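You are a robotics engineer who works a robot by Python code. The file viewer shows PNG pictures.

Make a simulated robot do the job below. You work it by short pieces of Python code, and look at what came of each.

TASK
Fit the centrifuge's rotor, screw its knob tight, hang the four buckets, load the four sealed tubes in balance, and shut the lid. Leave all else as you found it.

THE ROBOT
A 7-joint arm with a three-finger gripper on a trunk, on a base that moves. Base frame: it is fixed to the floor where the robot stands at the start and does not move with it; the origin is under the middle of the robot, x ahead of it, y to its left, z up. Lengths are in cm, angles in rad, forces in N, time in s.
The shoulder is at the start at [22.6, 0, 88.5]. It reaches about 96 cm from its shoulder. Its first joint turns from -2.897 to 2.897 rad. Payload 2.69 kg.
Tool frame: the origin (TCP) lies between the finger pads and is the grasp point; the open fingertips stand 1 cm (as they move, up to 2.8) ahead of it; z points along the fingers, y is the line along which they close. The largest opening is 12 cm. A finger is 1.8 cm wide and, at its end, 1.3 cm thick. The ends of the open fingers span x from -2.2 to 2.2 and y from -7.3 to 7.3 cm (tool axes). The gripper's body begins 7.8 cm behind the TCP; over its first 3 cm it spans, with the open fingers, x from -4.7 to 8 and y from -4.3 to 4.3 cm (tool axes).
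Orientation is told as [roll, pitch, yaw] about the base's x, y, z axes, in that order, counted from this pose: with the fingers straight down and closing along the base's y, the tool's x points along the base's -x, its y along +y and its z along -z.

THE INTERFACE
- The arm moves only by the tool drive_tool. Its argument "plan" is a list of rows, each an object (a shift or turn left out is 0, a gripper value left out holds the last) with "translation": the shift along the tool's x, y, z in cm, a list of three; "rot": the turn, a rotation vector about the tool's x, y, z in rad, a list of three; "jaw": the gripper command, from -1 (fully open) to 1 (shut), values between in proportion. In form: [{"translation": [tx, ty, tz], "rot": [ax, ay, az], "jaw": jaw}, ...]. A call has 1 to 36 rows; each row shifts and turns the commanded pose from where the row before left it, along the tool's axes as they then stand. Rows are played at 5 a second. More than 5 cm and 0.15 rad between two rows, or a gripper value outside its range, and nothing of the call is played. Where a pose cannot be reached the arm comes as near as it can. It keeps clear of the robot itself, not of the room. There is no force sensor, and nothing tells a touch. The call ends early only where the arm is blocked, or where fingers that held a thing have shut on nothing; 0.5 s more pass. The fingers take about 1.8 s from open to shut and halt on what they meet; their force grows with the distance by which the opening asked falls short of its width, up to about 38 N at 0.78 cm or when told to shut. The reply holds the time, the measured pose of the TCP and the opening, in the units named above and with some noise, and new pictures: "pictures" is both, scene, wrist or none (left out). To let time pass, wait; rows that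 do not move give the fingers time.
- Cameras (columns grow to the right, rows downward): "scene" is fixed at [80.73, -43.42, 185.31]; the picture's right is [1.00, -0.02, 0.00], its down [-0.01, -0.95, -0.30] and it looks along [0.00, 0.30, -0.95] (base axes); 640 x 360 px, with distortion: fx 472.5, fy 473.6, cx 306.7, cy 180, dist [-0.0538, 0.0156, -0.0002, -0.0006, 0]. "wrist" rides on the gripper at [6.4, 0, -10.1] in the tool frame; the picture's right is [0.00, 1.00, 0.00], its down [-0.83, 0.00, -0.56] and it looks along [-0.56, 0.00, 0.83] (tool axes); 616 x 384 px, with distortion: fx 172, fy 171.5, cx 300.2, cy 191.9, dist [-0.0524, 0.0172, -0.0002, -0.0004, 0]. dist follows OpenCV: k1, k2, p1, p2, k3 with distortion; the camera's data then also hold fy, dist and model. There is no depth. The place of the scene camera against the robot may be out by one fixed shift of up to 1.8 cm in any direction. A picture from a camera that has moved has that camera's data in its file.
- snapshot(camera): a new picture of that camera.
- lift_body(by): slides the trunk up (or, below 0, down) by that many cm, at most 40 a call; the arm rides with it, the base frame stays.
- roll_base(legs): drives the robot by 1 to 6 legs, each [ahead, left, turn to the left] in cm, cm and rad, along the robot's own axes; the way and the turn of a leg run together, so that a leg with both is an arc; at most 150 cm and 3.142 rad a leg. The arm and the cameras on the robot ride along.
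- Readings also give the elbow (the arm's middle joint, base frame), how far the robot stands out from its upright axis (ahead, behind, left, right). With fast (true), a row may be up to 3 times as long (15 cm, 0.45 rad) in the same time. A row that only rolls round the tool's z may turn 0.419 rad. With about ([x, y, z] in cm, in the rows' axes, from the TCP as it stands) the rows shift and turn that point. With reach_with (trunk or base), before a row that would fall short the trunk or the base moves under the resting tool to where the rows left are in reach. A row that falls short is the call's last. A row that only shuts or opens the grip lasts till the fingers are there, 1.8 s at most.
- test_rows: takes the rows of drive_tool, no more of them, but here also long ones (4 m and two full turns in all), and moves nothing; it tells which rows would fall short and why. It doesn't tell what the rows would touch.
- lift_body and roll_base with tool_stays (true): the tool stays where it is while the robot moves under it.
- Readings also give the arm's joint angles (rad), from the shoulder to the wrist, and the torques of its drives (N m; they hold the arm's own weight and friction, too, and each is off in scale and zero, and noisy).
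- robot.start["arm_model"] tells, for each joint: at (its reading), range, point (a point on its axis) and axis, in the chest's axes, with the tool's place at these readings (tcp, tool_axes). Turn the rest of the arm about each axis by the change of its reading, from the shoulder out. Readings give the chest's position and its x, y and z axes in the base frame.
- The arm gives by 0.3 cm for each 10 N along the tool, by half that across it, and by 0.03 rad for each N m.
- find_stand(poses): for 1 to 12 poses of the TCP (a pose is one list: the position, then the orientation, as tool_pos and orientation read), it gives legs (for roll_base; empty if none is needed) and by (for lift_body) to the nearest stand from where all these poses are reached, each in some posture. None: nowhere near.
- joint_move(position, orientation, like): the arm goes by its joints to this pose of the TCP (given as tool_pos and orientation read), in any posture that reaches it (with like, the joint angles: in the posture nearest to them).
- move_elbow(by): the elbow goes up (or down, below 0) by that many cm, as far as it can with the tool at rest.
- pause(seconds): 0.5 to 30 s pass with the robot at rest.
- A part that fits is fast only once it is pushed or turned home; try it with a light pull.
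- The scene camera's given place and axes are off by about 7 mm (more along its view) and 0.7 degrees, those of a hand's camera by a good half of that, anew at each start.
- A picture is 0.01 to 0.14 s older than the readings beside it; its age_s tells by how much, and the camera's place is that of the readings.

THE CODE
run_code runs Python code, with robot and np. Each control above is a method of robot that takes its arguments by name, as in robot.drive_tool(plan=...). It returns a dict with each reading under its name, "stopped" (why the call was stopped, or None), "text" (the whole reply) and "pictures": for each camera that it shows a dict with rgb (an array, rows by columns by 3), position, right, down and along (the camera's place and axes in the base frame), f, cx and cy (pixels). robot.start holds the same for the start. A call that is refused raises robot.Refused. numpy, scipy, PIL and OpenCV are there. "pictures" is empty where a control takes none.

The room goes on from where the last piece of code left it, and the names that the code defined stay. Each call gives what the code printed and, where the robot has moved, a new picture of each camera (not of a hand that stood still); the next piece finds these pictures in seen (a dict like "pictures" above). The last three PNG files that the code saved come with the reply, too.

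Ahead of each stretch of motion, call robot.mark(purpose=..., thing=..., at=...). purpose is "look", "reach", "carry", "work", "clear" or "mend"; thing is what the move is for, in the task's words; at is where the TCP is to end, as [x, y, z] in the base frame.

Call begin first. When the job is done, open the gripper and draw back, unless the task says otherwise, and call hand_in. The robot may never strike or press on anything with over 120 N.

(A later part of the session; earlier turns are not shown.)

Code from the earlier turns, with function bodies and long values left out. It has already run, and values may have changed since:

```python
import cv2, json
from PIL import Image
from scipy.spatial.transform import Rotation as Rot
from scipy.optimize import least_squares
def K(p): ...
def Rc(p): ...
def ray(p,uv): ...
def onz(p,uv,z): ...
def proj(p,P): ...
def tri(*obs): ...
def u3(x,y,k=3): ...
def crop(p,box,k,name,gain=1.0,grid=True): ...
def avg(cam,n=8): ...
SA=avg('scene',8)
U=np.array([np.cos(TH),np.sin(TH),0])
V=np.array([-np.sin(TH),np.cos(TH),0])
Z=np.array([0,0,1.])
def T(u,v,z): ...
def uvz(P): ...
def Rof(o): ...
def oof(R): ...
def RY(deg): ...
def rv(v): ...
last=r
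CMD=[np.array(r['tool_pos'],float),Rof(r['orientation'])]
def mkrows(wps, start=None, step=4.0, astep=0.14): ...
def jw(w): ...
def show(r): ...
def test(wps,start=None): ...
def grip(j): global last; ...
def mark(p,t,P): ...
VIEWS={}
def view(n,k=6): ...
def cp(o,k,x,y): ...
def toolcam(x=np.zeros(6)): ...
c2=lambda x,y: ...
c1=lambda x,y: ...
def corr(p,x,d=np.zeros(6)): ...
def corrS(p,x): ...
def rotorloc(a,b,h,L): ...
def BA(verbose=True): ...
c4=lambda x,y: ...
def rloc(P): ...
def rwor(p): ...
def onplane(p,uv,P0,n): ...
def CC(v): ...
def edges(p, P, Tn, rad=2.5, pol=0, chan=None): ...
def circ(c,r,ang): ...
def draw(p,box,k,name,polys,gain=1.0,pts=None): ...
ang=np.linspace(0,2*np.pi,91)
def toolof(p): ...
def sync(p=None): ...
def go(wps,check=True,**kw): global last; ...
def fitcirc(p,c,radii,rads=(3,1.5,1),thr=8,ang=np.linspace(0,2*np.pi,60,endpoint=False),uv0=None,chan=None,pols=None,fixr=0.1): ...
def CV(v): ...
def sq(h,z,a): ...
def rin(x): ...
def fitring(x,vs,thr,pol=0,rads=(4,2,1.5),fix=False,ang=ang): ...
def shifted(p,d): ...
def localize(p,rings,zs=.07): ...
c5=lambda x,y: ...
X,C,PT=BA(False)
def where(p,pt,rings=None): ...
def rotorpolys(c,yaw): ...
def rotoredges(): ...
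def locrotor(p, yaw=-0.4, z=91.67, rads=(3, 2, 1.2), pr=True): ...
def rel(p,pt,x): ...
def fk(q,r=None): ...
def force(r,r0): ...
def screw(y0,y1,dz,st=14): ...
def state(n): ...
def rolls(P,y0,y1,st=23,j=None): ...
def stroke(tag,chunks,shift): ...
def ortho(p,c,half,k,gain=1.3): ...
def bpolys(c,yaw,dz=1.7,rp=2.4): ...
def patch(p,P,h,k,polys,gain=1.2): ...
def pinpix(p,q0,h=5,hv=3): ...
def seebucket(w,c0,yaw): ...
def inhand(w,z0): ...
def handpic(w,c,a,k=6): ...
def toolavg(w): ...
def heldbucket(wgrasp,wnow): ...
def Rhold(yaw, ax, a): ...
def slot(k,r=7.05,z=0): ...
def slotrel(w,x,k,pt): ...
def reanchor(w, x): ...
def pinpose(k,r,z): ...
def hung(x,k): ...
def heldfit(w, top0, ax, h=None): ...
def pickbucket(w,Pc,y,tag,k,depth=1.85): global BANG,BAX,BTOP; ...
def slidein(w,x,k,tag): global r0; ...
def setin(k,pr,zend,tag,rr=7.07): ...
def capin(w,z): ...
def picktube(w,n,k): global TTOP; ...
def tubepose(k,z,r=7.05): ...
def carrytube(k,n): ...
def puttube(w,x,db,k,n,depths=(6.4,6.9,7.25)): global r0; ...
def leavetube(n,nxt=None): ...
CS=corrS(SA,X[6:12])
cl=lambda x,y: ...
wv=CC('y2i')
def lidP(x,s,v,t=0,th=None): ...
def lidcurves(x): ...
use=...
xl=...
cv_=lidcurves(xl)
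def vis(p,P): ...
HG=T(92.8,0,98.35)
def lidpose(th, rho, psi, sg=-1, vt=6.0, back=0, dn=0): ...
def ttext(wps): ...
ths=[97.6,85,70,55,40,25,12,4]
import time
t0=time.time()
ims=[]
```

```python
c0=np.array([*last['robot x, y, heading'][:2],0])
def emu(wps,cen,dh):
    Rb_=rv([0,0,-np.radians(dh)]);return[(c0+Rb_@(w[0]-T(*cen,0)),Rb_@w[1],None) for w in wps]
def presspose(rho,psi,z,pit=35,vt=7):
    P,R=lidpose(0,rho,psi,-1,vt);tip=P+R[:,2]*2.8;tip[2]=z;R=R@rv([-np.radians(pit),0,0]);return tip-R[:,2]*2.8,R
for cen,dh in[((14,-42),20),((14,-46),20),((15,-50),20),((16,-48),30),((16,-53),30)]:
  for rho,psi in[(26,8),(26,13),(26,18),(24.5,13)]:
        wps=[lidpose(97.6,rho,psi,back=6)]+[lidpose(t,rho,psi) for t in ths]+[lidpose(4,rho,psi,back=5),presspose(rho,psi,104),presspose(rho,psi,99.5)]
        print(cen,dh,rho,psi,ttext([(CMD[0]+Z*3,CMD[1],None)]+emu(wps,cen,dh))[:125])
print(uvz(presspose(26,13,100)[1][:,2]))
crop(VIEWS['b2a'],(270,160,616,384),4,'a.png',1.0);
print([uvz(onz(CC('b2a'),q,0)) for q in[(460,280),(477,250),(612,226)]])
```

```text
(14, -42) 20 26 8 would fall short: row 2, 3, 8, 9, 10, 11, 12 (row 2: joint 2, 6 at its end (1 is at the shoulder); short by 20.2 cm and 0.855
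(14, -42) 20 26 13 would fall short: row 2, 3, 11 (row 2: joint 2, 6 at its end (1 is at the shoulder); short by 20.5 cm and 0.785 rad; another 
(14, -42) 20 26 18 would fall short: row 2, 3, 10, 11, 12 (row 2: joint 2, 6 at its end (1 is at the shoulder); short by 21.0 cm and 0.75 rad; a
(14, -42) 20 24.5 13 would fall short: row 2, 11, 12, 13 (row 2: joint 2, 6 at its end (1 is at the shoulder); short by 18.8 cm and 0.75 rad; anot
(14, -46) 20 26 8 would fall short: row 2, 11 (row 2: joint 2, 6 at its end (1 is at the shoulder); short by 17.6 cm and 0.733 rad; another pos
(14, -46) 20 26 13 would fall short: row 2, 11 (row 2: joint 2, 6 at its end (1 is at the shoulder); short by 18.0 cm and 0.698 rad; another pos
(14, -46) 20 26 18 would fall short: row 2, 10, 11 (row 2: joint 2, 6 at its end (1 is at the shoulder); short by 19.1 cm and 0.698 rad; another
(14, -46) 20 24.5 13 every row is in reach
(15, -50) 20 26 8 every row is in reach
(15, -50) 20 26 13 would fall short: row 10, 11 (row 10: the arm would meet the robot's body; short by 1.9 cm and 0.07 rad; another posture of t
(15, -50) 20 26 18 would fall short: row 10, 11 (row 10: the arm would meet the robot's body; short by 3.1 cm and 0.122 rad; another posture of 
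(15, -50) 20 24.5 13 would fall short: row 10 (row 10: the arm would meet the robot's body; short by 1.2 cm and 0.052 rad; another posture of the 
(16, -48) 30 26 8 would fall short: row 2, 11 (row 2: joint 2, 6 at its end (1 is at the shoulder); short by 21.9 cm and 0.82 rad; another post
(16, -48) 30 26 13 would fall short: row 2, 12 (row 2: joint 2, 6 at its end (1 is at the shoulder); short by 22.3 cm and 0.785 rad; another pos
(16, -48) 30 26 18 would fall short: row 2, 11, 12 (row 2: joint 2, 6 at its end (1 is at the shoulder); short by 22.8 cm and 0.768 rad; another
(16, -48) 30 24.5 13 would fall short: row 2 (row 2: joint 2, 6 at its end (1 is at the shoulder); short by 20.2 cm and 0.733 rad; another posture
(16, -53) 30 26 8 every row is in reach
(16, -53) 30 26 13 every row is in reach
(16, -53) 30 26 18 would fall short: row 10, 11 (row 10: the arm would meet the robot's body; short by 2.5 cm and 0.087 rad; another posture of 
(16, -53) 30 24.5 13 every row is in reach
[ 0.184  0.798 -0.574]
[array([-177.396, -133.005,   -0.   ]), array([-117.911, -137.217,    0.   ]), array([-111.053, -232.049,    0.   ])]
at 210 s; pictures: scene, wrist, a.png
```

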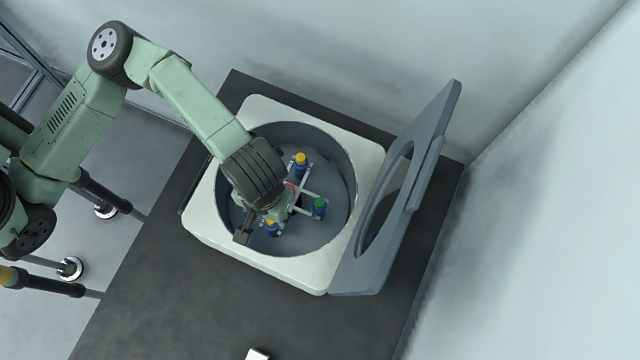

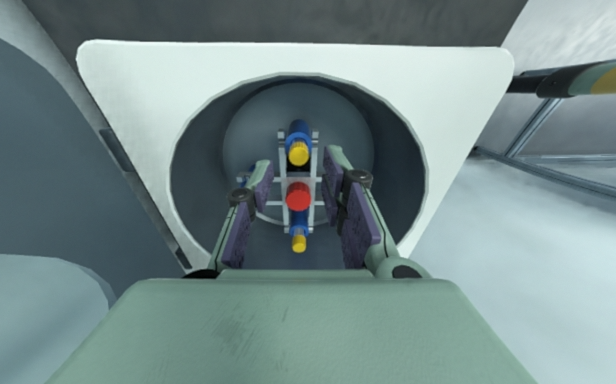

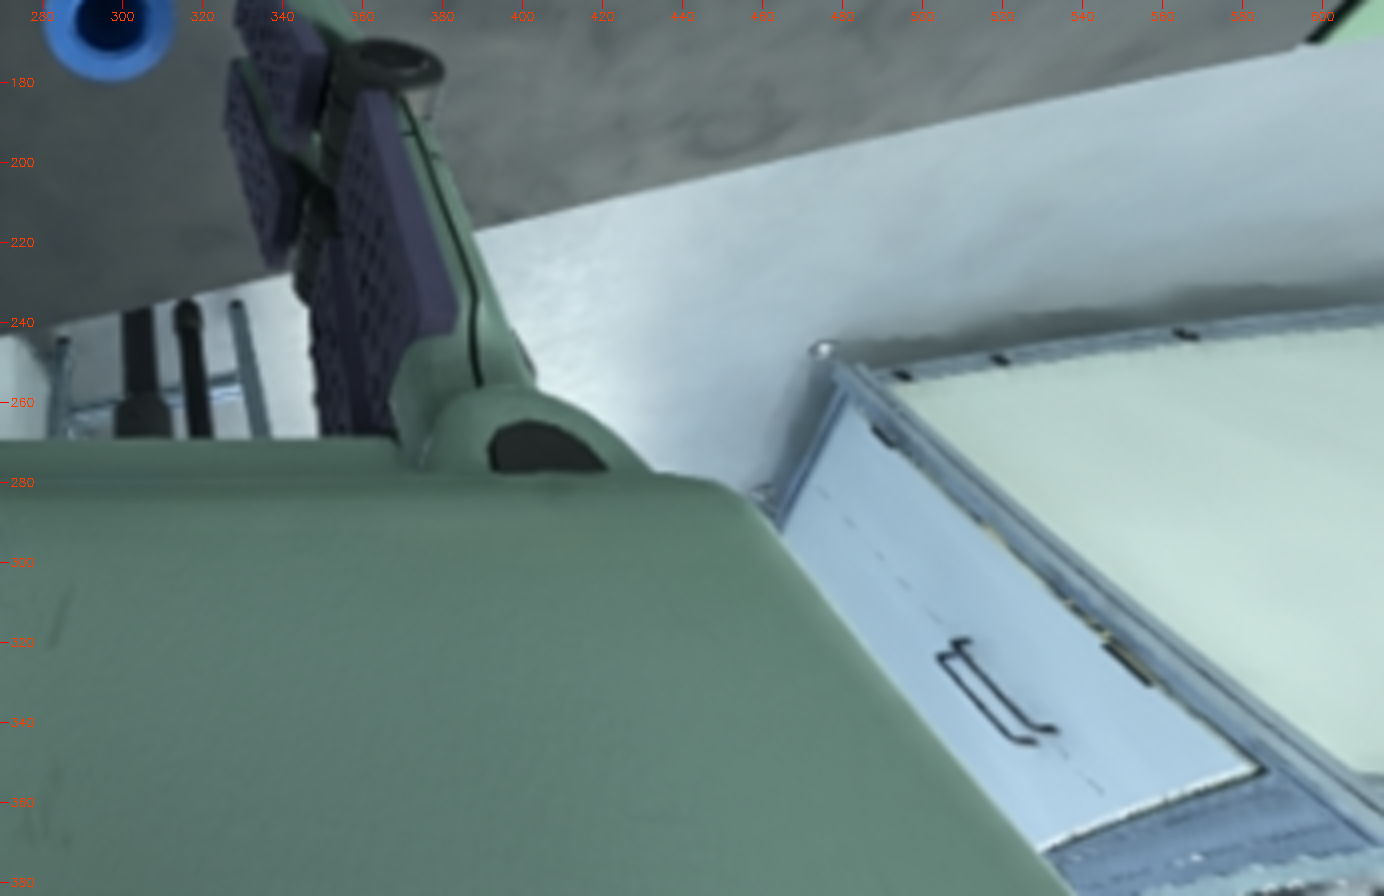

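```python
RHO,PSI=25.5,11
for cen in[(15,-53),(16,-52),(15.5,-54)]:
    wps=[lidpose(97.6,RHO,PSI,back=6)]+[lidpose(t,RHO,PSI) for t in ths]+[lidpose(4,RHO,PSI,back=4),presspose(RHO,PSI,104),presspose(RHO,PSI,99.5)]
    t=ttext([(CMD[0]+Z*5,CMD[1],None)]+emu(wps,cen,30));print(cen,t[:150])
cen=(15.7,-53)
t=ttext([(CMD[0]+Z*5,CMD[1],None)]+emu(wps,cen,30));assert 'every' in t,t
mark('reach','lid',lidpose(97.6,RHO,PSI)[0])
go([(CMD[0]+Z*5,CMD[1],jw(5.5),2.5)])
dh=np.radians(30);d=rv([0,0,-dh/2])@uvz(T(*cen,0)-c0)/(np.sin(dh/2)/(dh/2));print(d)
last=robot.roll_base(legs=[[float(d[0]),float(d[1]),float(dh)]]);print(last['text']);sync();show(last)
sc=avg('scene',6);crop(sc,(230,140,350,250),8,'a.png',1.1);
```

```text
(15, -53) every row is in reach
(16, -52) would fall short: row 2 (row 2: joint 2, 6 at its end (1 is at the shoulder); short by 18.7 cm and 0.698 rad; another posture of the arm reaches the l
(15.5, -54) every row is in reach
t 210.7 uvz [ 76.816  12.886 106.47 ] rp [-0.001  0.002] yawT 90.01 w 5.51 err [-0.007  0.056  0.002] stop None
   q [-1.36, 1.948, 1.182, 1.635, 1.145, 1.901, 1.145] tau [0.14, 15.28, -8.47, -2.57, -0.08, 0.04, -0.02] elbow [ 44.945  23.673 116.89 ]
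[ -8.477 -45.224   0.   ]
clock: 214.9
tool_pos: [53.96, -29.36, 106.34]
orientation: [-0.002, 0.002, 1.65]
gripper_width: 5.51
joint angles: [-1.36, 1.946, 1.183, 1.637, 1.145, 1.901, 1.145]
joint torques: [-0.1, 15.52, -8.68, -2.8, -0.08, 0.06, 0.03]
elbow: [21.4, -20.79, 116.93]
trunk travel left (down, up): [-60.1, 1.2]
robot x, y, heading: [-8.52, -55.14, 0.079]
stands out: [69.4, 30.6, 38.7, 30.6]
chest position: [3.58, -53.82, 102.31]
chest axes: [[0.997, 0.0774, -0.0002], [-0.0774, 0.997, -0.0002], [0.0001, 0.0002, 1.0]]
t 214.9 uvz [ 61.346  -3.212 106.34 ] rp [-0.002  0.002] yawT 120.09 w 5.51 err [ 0.009 -0.079  0.02 ] stop None
   q [-1.36, 1.946, 1.183, 1.637, 1.145, 1.901, 1.145] tau [-0.1, 15.52, -8.68, -2.8, -0.08, 0.06, 0.03] elbow [ 28.275  -9.525 116.93 ]
at 215 s; pictures: scene, wrist, a.png
```

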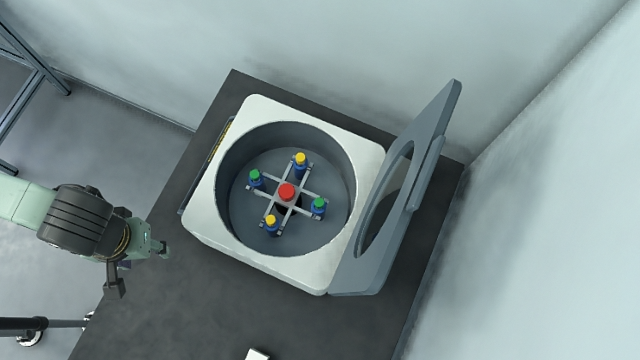

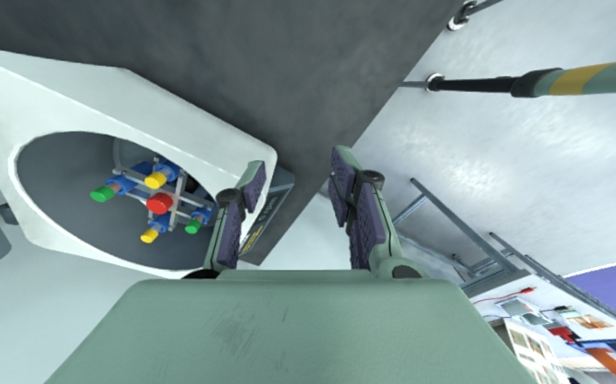

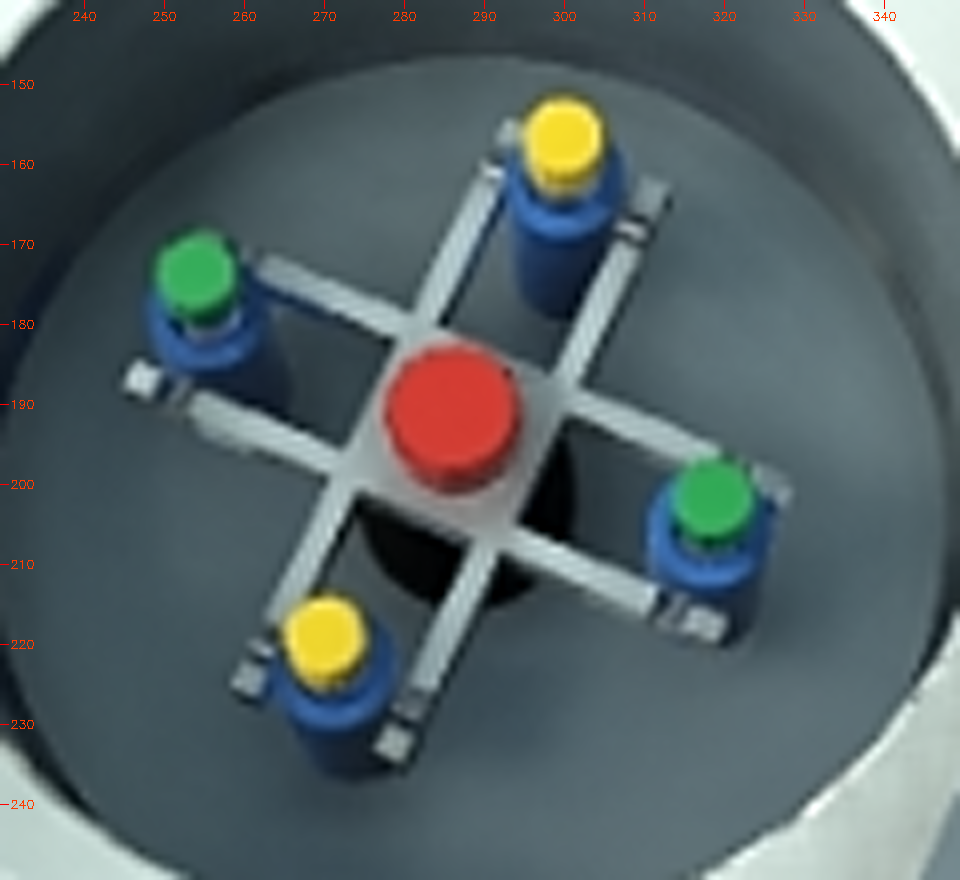

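```python
P0,R0_=lidpose(97.6,RHO,PSI,back=5)
dv=Rot.from_matrix(CMD[1].T@R0_).as_rotvec()
mid=(T(80,-3.5,112),CMD[1]@rv(dv*.55),None)
print(ttext([mid,(P0,R0_,None)]+[(*lidpose(t,RHO,PSI),None) for t in ths]+[(*lidpose(4,RHO,PSI,back=4),None)]))
mark('reach','lid',lidpose(97.6,RHO,PSI)[0])
go([mid,(P0,R0_,None)],step=3.3)
w=view('lida');c=CC(w)
ss=np.linspace(12,28.5,40)
draw(c,(120,0,480,280),4,'a.png',[vis(c,lidP(xl,ss,4.03)),vis(c,lidP(xl,ss,4.03,1.4))],1.1);
```

```text
every row is in reach
t 217.9 uvz [ 96.243  -1.69  125.19 ] rp [ 0.608 -1.338] yawT 55.86 w 5.51 err [-0.126 -0.033  0.089] stop None
   q [-0.127, 2.128, 1.909, 0.737, 2.358, 1.688, 1.89] tau [-0.2, 23.67, -3.54, -3.72, 1.64, -0.33, 0.0] elbow [ 61.703 -25.819 120.39 ]
at 218 s; pictures: scene, wrist, a.png
```

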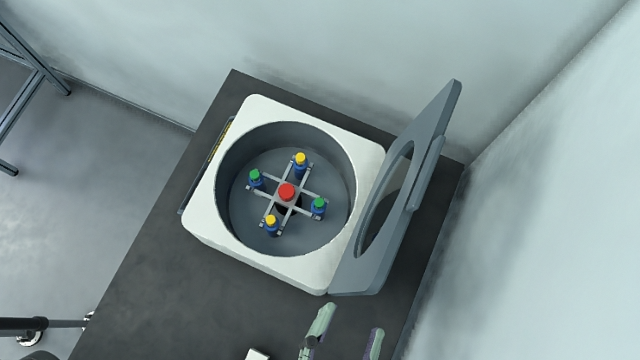

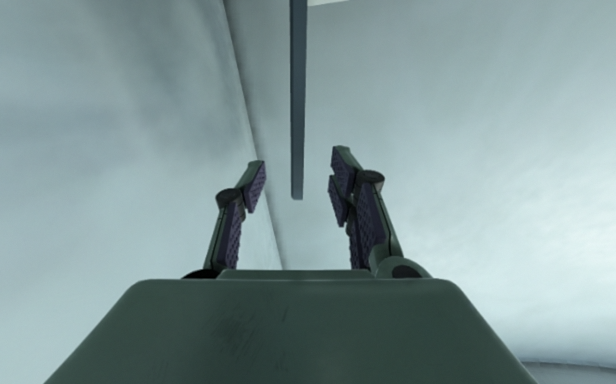

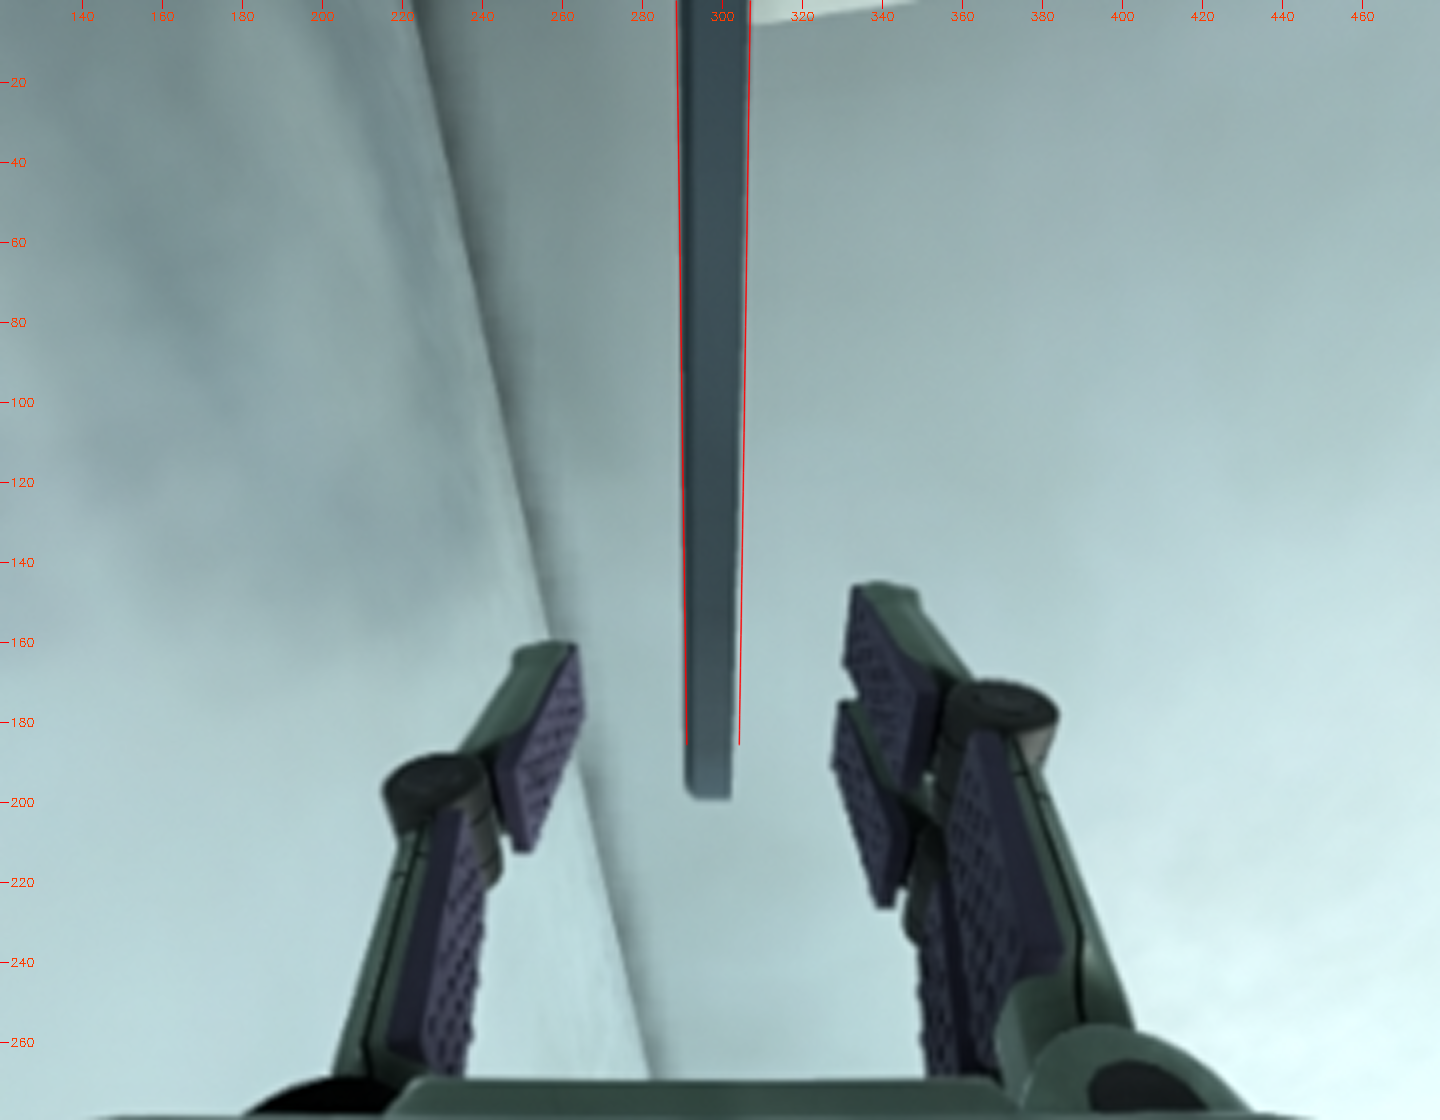

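```python
HG=T(92.8,0,98.6)
go([(*lidpose(97.7,RHO,PSI,back=1,vt=6.2),jw(3.5),2),(*lidpose(97.7,RHO,PSI,vt=6.2),None)])
grip(jw(1.8));w0=view('lidb');r0=last
mark('work','lid',lidpose(4.5,RHO,PSI,vt=6.2)[0])
def arc(t0,t1,st=4.5):
    n=int(np.ceil(abs(t1-t0)/st));return[(*lidpose(t0+(t1-t0)*k/n,RHO,PSI,vt=6.2),None) for k in range(1,n+1)]
go(arc(97.7,94,2)+arc(94,55));w1=view('lidc')
Image.fromarray(np.hstack([crop(w_,(255,60,345,240),6,None,1.5) for w_ in(w0,w1)])).save('a.png')
```

```text
t 219.8 uvz [ 96.278   3.315 124.61 ] rp [ 0.609 -1.341] yawT 56.09 w 3.54 err [-0.01  -0.137  0.21 ] stop None
   q [-0.127, 2.082, 1.93, 0.602, 2.37, 1.569, 1.941] tau [-0.45, 23.64, -2.93, -3.52, 1.58, -0.27, -0.02] elbow [ 62.547 -25.405 118.97 ]
t 220.5 uvz [ 96.247   3.356 124.56 ] rp [ 0.61  -1.341] yawT 55.92 w 1.82 err [-0.041 -0.096  0.16 ] stop None
   q [-0.129, 2.082, 1.93, 0.606, 2.37, 1.571, 1.939] tau [-0.01, 24.46, -2.99, -3.77, 1.6, -0.34, 0.02] elbow [ 62.372 -25.156 119.16 ]
t 223.1 uvz [ 77.707   3.325 120.19 ] rp [-1.311 -0.932] yawT 161.40 w 1.84 err [-0.16  -0.126  0.264] stop None
   q [-0.995, 2.046, 1.37, 1.796, 2.492, 1.81, 0.984] tau [1.35, 16.66, -9.04, -3.47, 1.56, -0.35, 0.06] elbow [ 40.065 -10.538 119.62 ]
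at 223 s; pictures: scene, wrist, a.png
```

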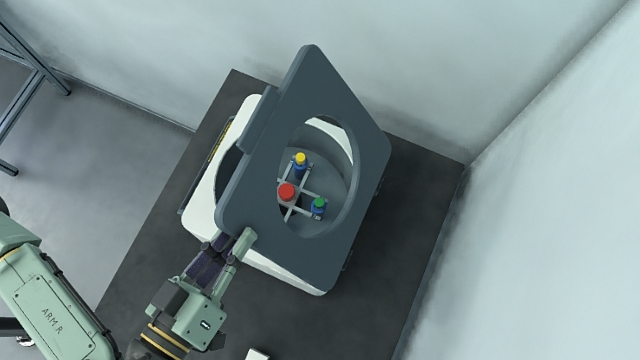

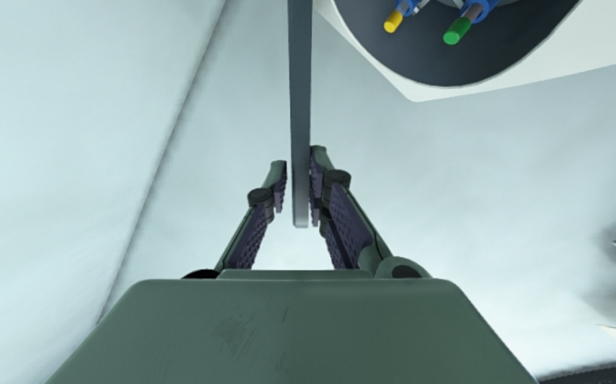

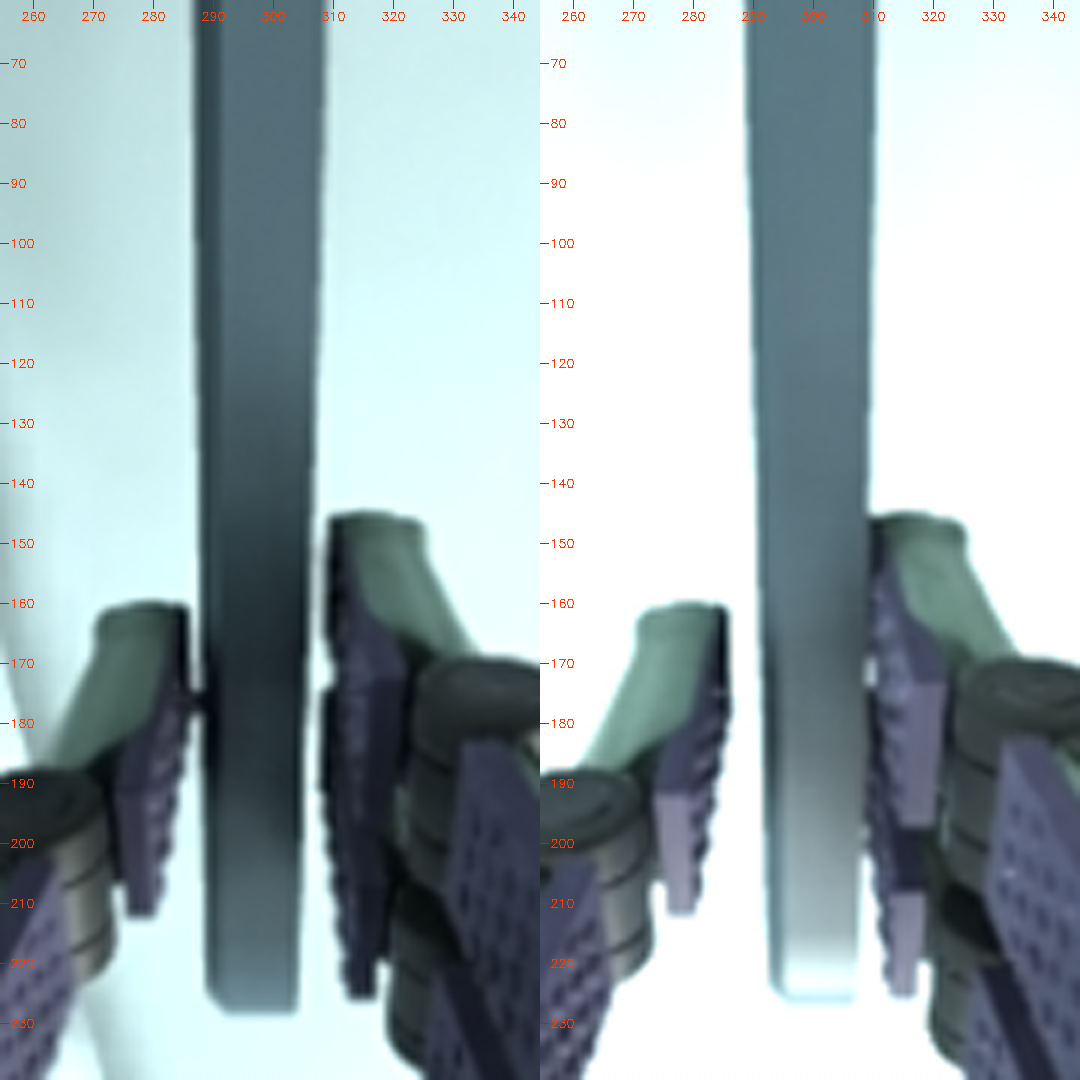

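```python
go(arc(55,14)+arc(14,7.5,2.5));w2=view('lidd')
crop(w2,(240,90,400,240),8,'a.png',1.2);sc=avg('scene',4);crop(sc,(150,170,290,300),7,'b.png',1.2)
P,R=toolavg(w2);print(uvz(P),[uvz(R[:,i]) for i in range(3)])
```

```text
t 226.2 uvz [ 66.905   3.292 102.03 ] rp [-1.55  -0.129] yawT 168.91 w 1.84 err [-0.084 -0.159  0.032] stop None
   q [-1.293, 1.925, 1.73, 2.321, 2.871, 1.801, -0.239] tau [0.38, 14.46, -9.41, -1.91, 1.84, 0.62, 0.04] elbow [ 30.154  -8.239 114.67 ]
[ 66.938   3.377 102.087] [array([ 0.973, -0.191, -0.128]), array([-0.13 ,  0.005, -0.992]), array([ 0.19 ,  0.982, -0.02 ])]
at 226 s; pictures: scene, wrist, a.png, b.png
```

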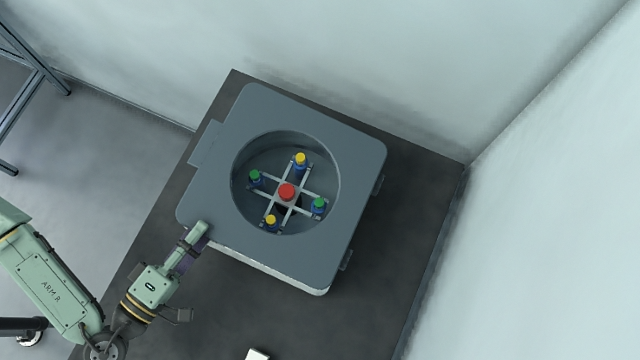

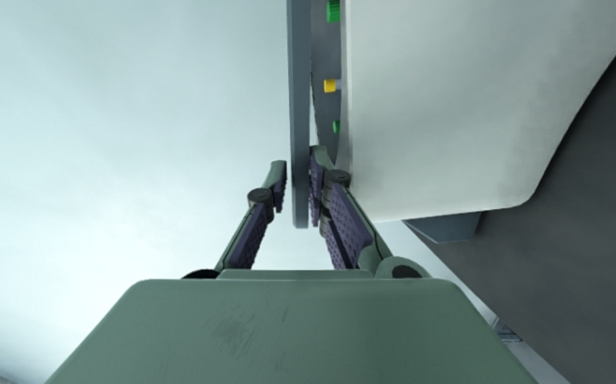

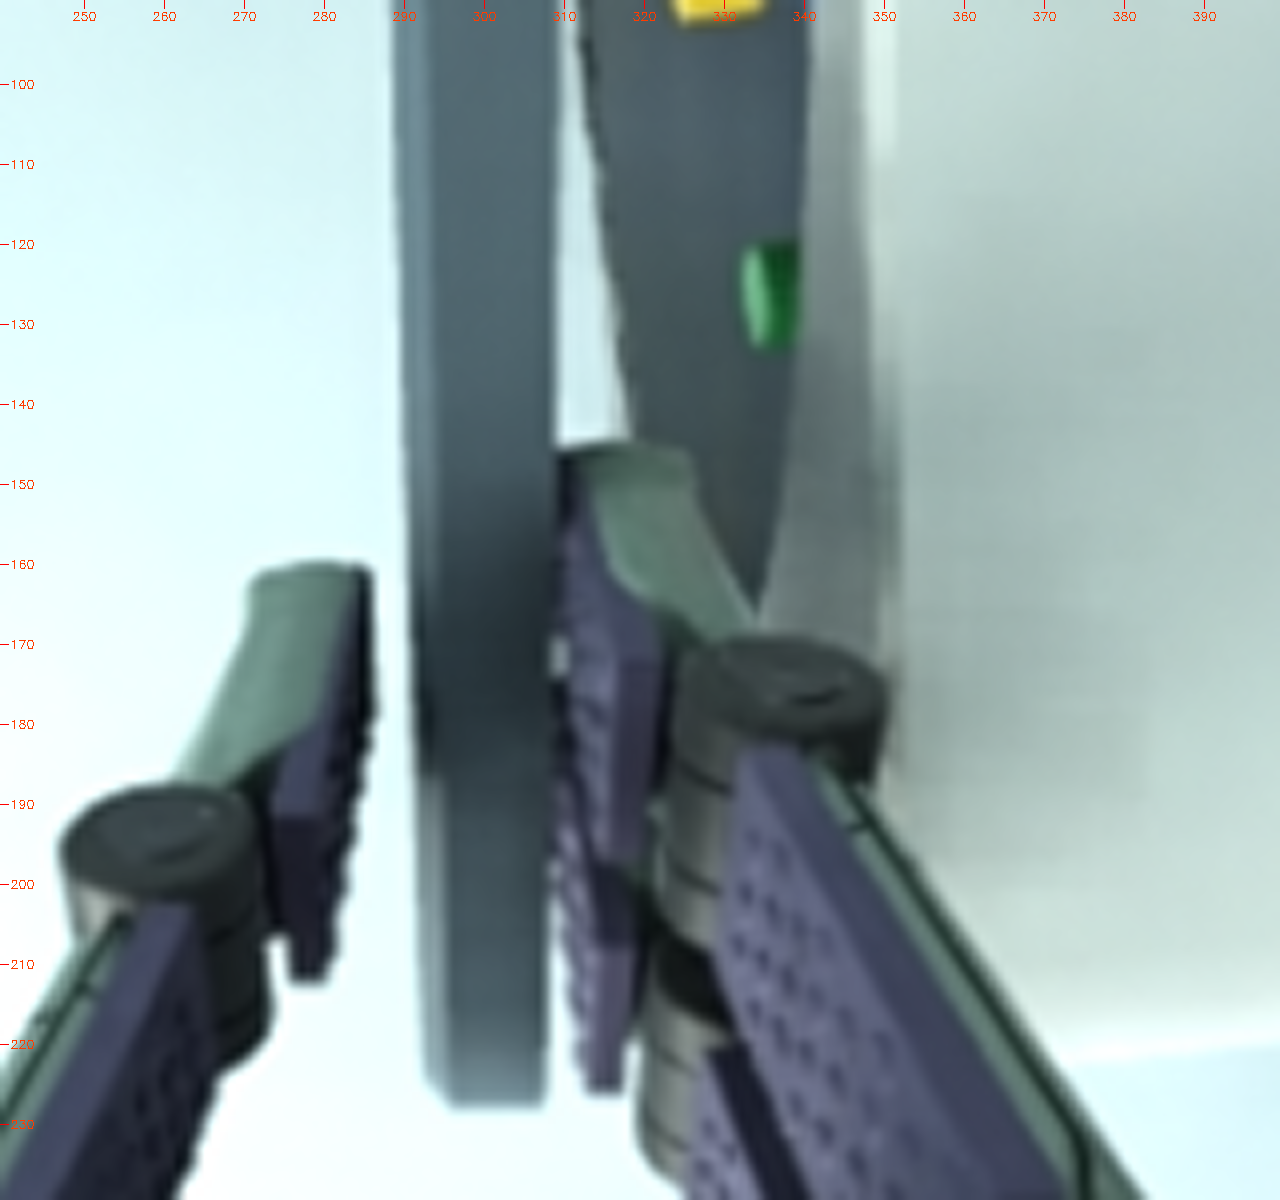

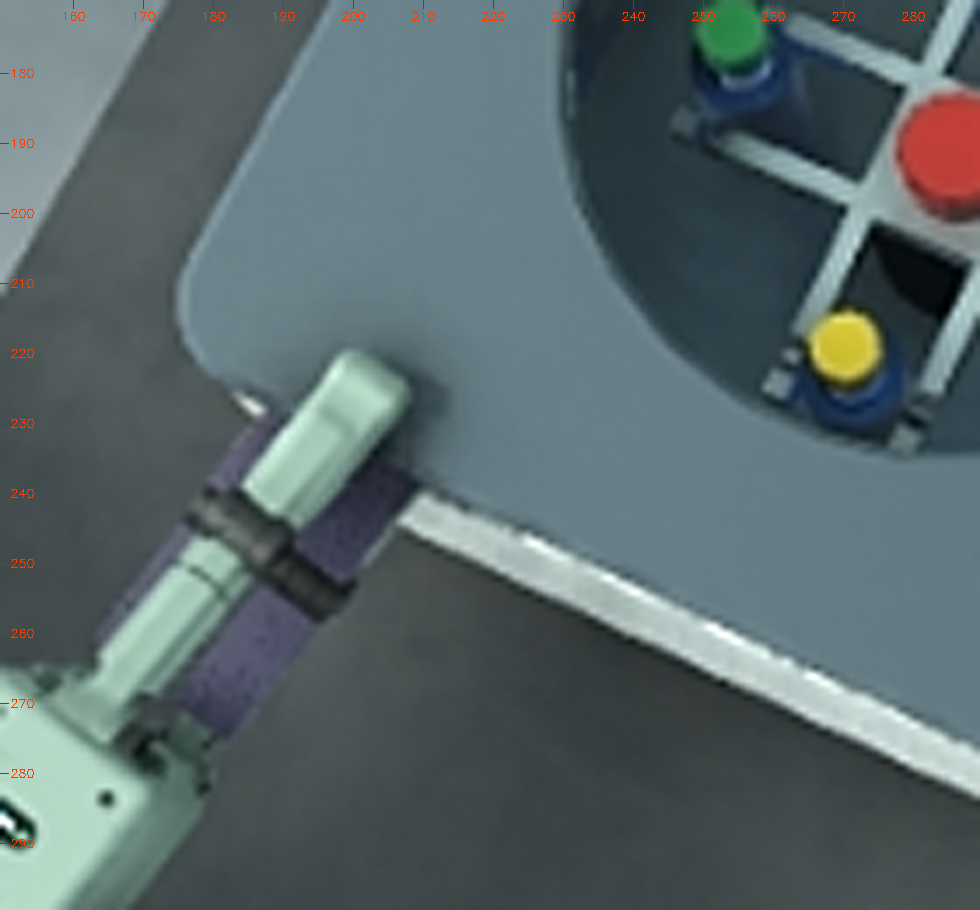

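```python
c=CC(w2);a_,b_=toolof(w2);tc=toolcam(X[:6])
print('body edge',[uvz(onplane(c,q,T(0,4.55,0),V)) for q in[(347.3,100),(348.3,140),(349.3,165)]])
print('lid lower edge',[uvz(onplane(c,q,T(0,4.38,0),V)) for q in[(309.6,100),(309,140),(308,215)]])
for q in[(326,148),(332.5,167),(309,146)]:
    p=onplane(tc,q,np.array([2.15,0,0]),np.array([1.,0,0]));print('finger',p,uvz(a_+b_@p))
print(ttext([(*lidpose(4,RHO,PSI,vt=5.6),None),(*lidpose(4,RHO,PSI,vt=2.5),None),(*lidpose(6,RHO-1,PSI,vt=-1),None)]))
```

```text
body edge [array([72.314,  4.55 , 98.091]), array([69.719,  4.55 , 98.095]), array([67.876,  4.55 , 98.06 ])]
lid lower edge [array([ 72.59 ,   4.38 , 100.577]), array([ 70.074,   4.38 , 100.887]), array([ 64.063,   4.38 , 101.605])]
finger [2.15  2.226 2.321] [69.216  5.341 99.615]
finger [ 2.15   2.17  -1.049] [68.583  2.033 99.737]
finger [2.15  0.94  2.758] [ 69.466   5.764 100.881]
every row is in reach
at 226 s; pictures: scene, wrist
```

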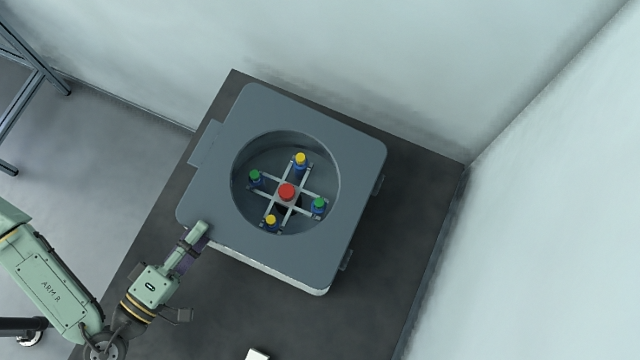

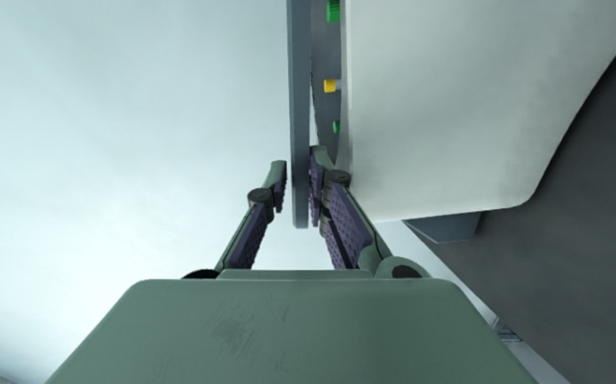

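```python
r0=last
go([(*lidpose(5.5,RHO,PSI,vt=6.1),None),(*lidpose(4.5,RHO,PSI,vt=6.0),None),(*lidpose(4.0,RHO,PSI,vt=5.8),None)]);F=force(last,r0);w3=view('lide')
mark('clear','lid',lidpose(4,RHO,PSI,vt=1.5)[0])
go([(*lidpose(4.0,RHO,PSI,vt=3.1),None,.4),(*lidpose(4.0,RHO,PSI,vt=1.5),None,.8)]);force(last,r0);w4=view('lidf')
Image.fromarray(np.hstack([crop(w_,(255,0,385,250),5,None,1.2) for w_ in(w3,w4)])).save('a.png')
sc=avg('scene',4);crop(sc,(160,70,410,310),5,'b.png',1.1)
```

```text
t 227.2 uvz [ 66.714   2.902 100.44 ] rp [-1.561 -0.071] yawT 168.85 w 1.87 err [-0.115 -0.15   0.024] stop None
   q [-1.264, 1.977, 1.812, 2.33, 2.864, 1.806, -0.393] tau [1.07, 14.79, -9.57, -1.68, 2.18, 1.06, 0.05] elbow [ 31.347  -8.788 115.88 ]
   force on hand uvz [ 1.3  2.  -1.8] tau7 0.01
t 229.4 uvz [ 66.721  -1.518 100.6  ] rp [-1.561 -0.072] yawT 168.85 w 1.8 err [-0.108 -0.269  0.184] stop None
   q [-1.203, 1.97, 1.789, 2.412, 2.822, 1.946, -0.405] tau [0.49, 12.97, -7.35, -1.55, 1.38, 0.9, -0.06] elbow [ 33.267  -8.701 115.6  ]
   force on hand uvz [2.1 0.6 2.2] tau7 -0.10
at 229 s; pictures: scene, wrist, a.png, b.png
```

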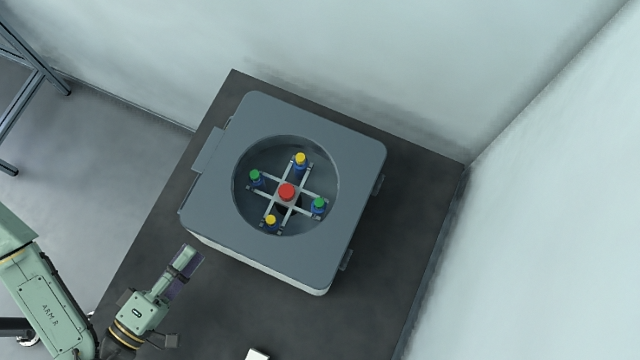

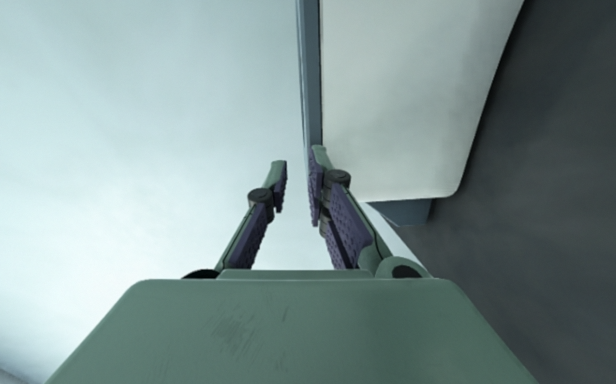

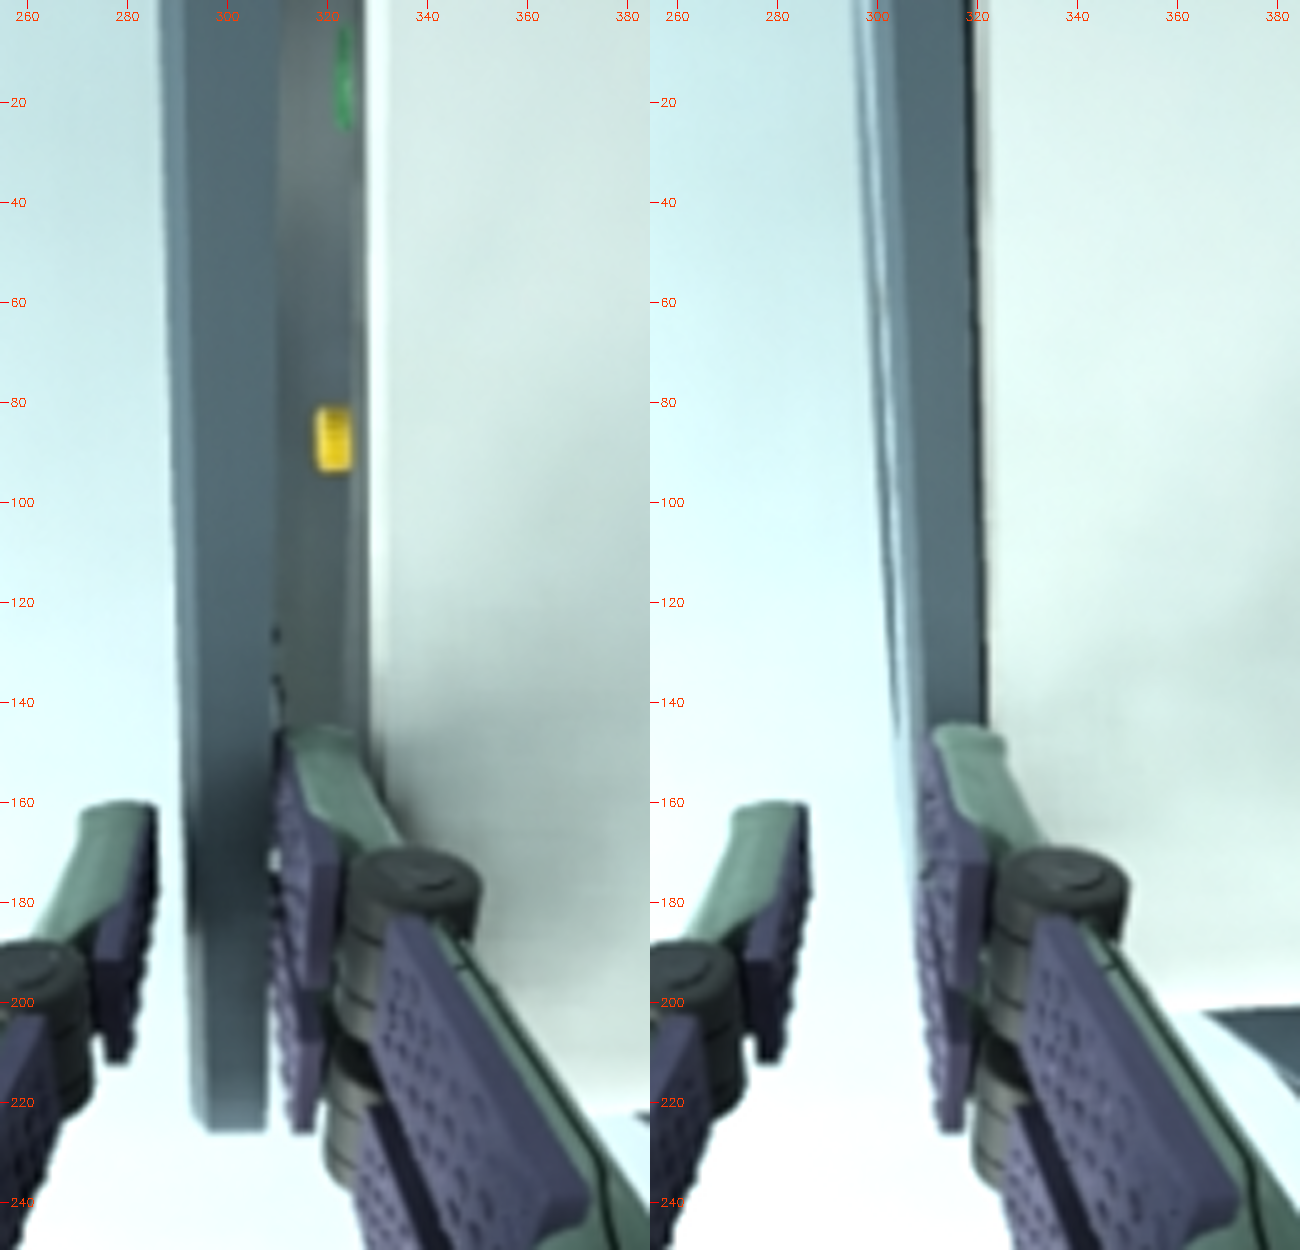

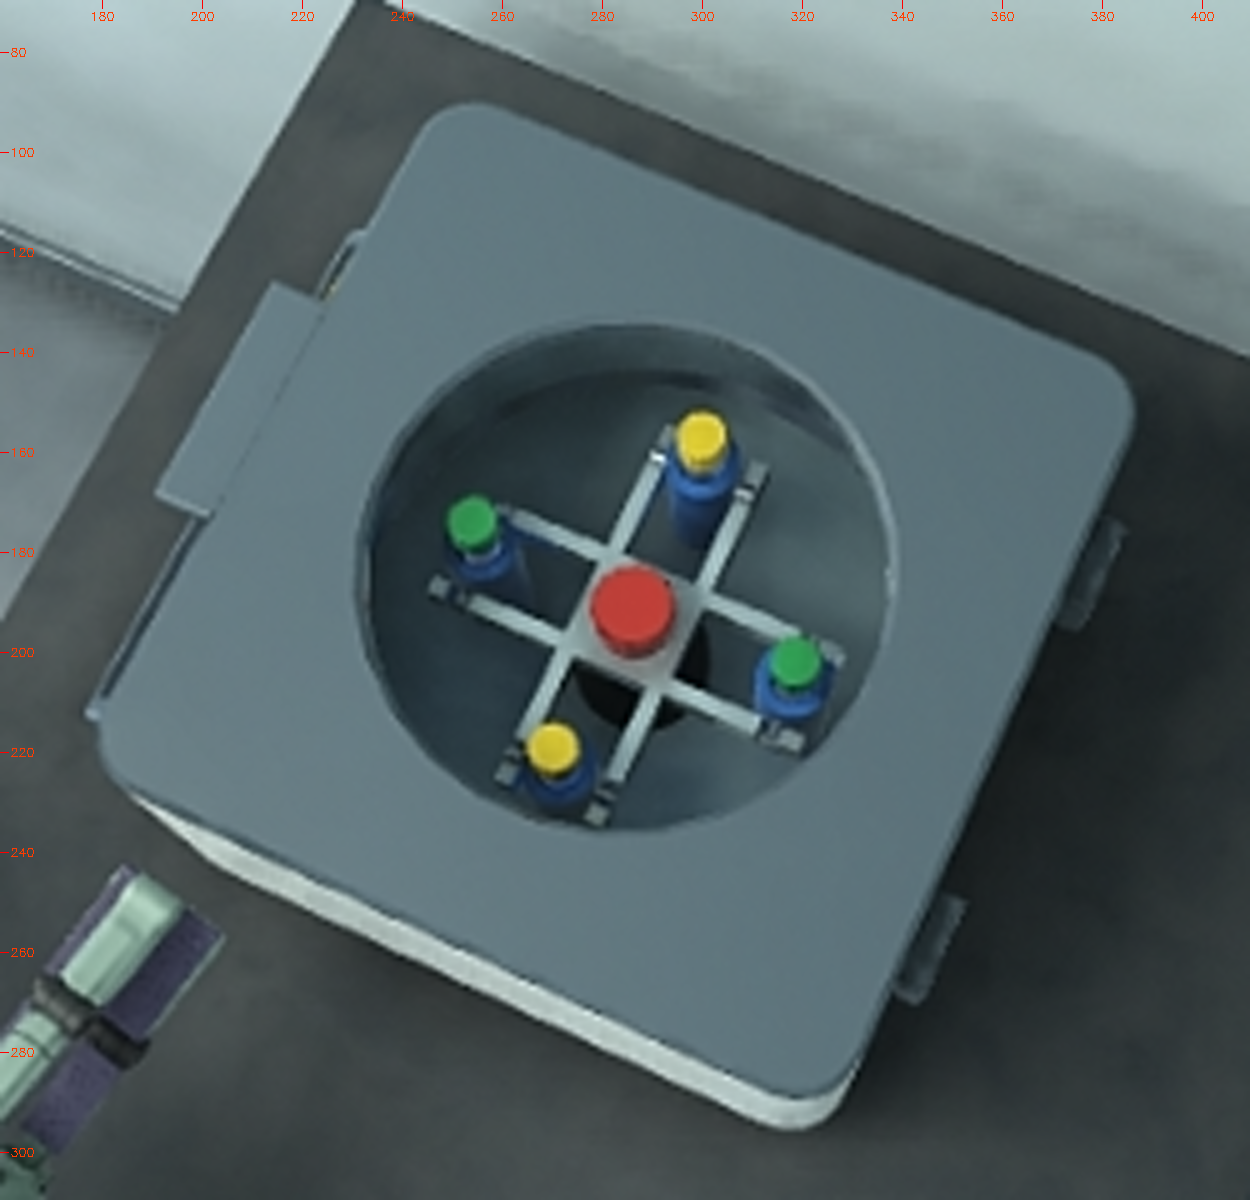

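```python
c=CC(w4);print('lid lower edge',[uvz(onplane(c,q,T(0,4.38,0),V)) for q in[(317.2,5),(319,70),(320.6,135)]],'body',[uvz(onplane(c,q,T(0,4.55,0),V)) for q in[(319.5,5),(320.8,70),(322.2,135)]])
for P,psi,pit in[(T(73,-12,106),25,10),(T(76,-11,107),20,10),(T(78,-10,108),15,15)]:
    R=presspose(RHO,psi,100,pit)[1];t=robot.test_rows(plan=mkrows([(P,R,-1)],step=2.2)[0])['text'];print(t[:120])
    if 'every' in t:break
mark('clear','lid',P)
go([(P,R,-1)],step=2.2)
w=view('end');sc=avg('scene',4)
crop(sc,(0,0,640,360),3,'a.png');crop(w,(0,0,616,384),2,'b.png');
```

```text
lid lower edge [array([79.535,  4.38 , 98.164]), array([75.249,  4.38 , 98.145]), array([69.873,  4.38 , 98.141])] body [array([79.606,  4.55 , 97.967]), array([75.279,  4.55 , 97.97 ]), array([69.849,  4.55 , 97.966])]
every row is in reach
t 231.3 uvz [ 73.071 -12.248 106.16 ] rp [-1.395 -0.004] yawT 154.87 w 11.99 err [ 0.071 -0.248  0.16 ] stop None
   q [-1.094, 1.976, 1.421, 2.47, 2.496, 1.915, -0.307] tau [0.31, 11.82, -7.44, -3.35, 1.52, 0.56, -0.04] elbow [ 37.094  -9.354 117.2  ]
at 231 s; pictures: scene, wrist, a.png, b.png
```

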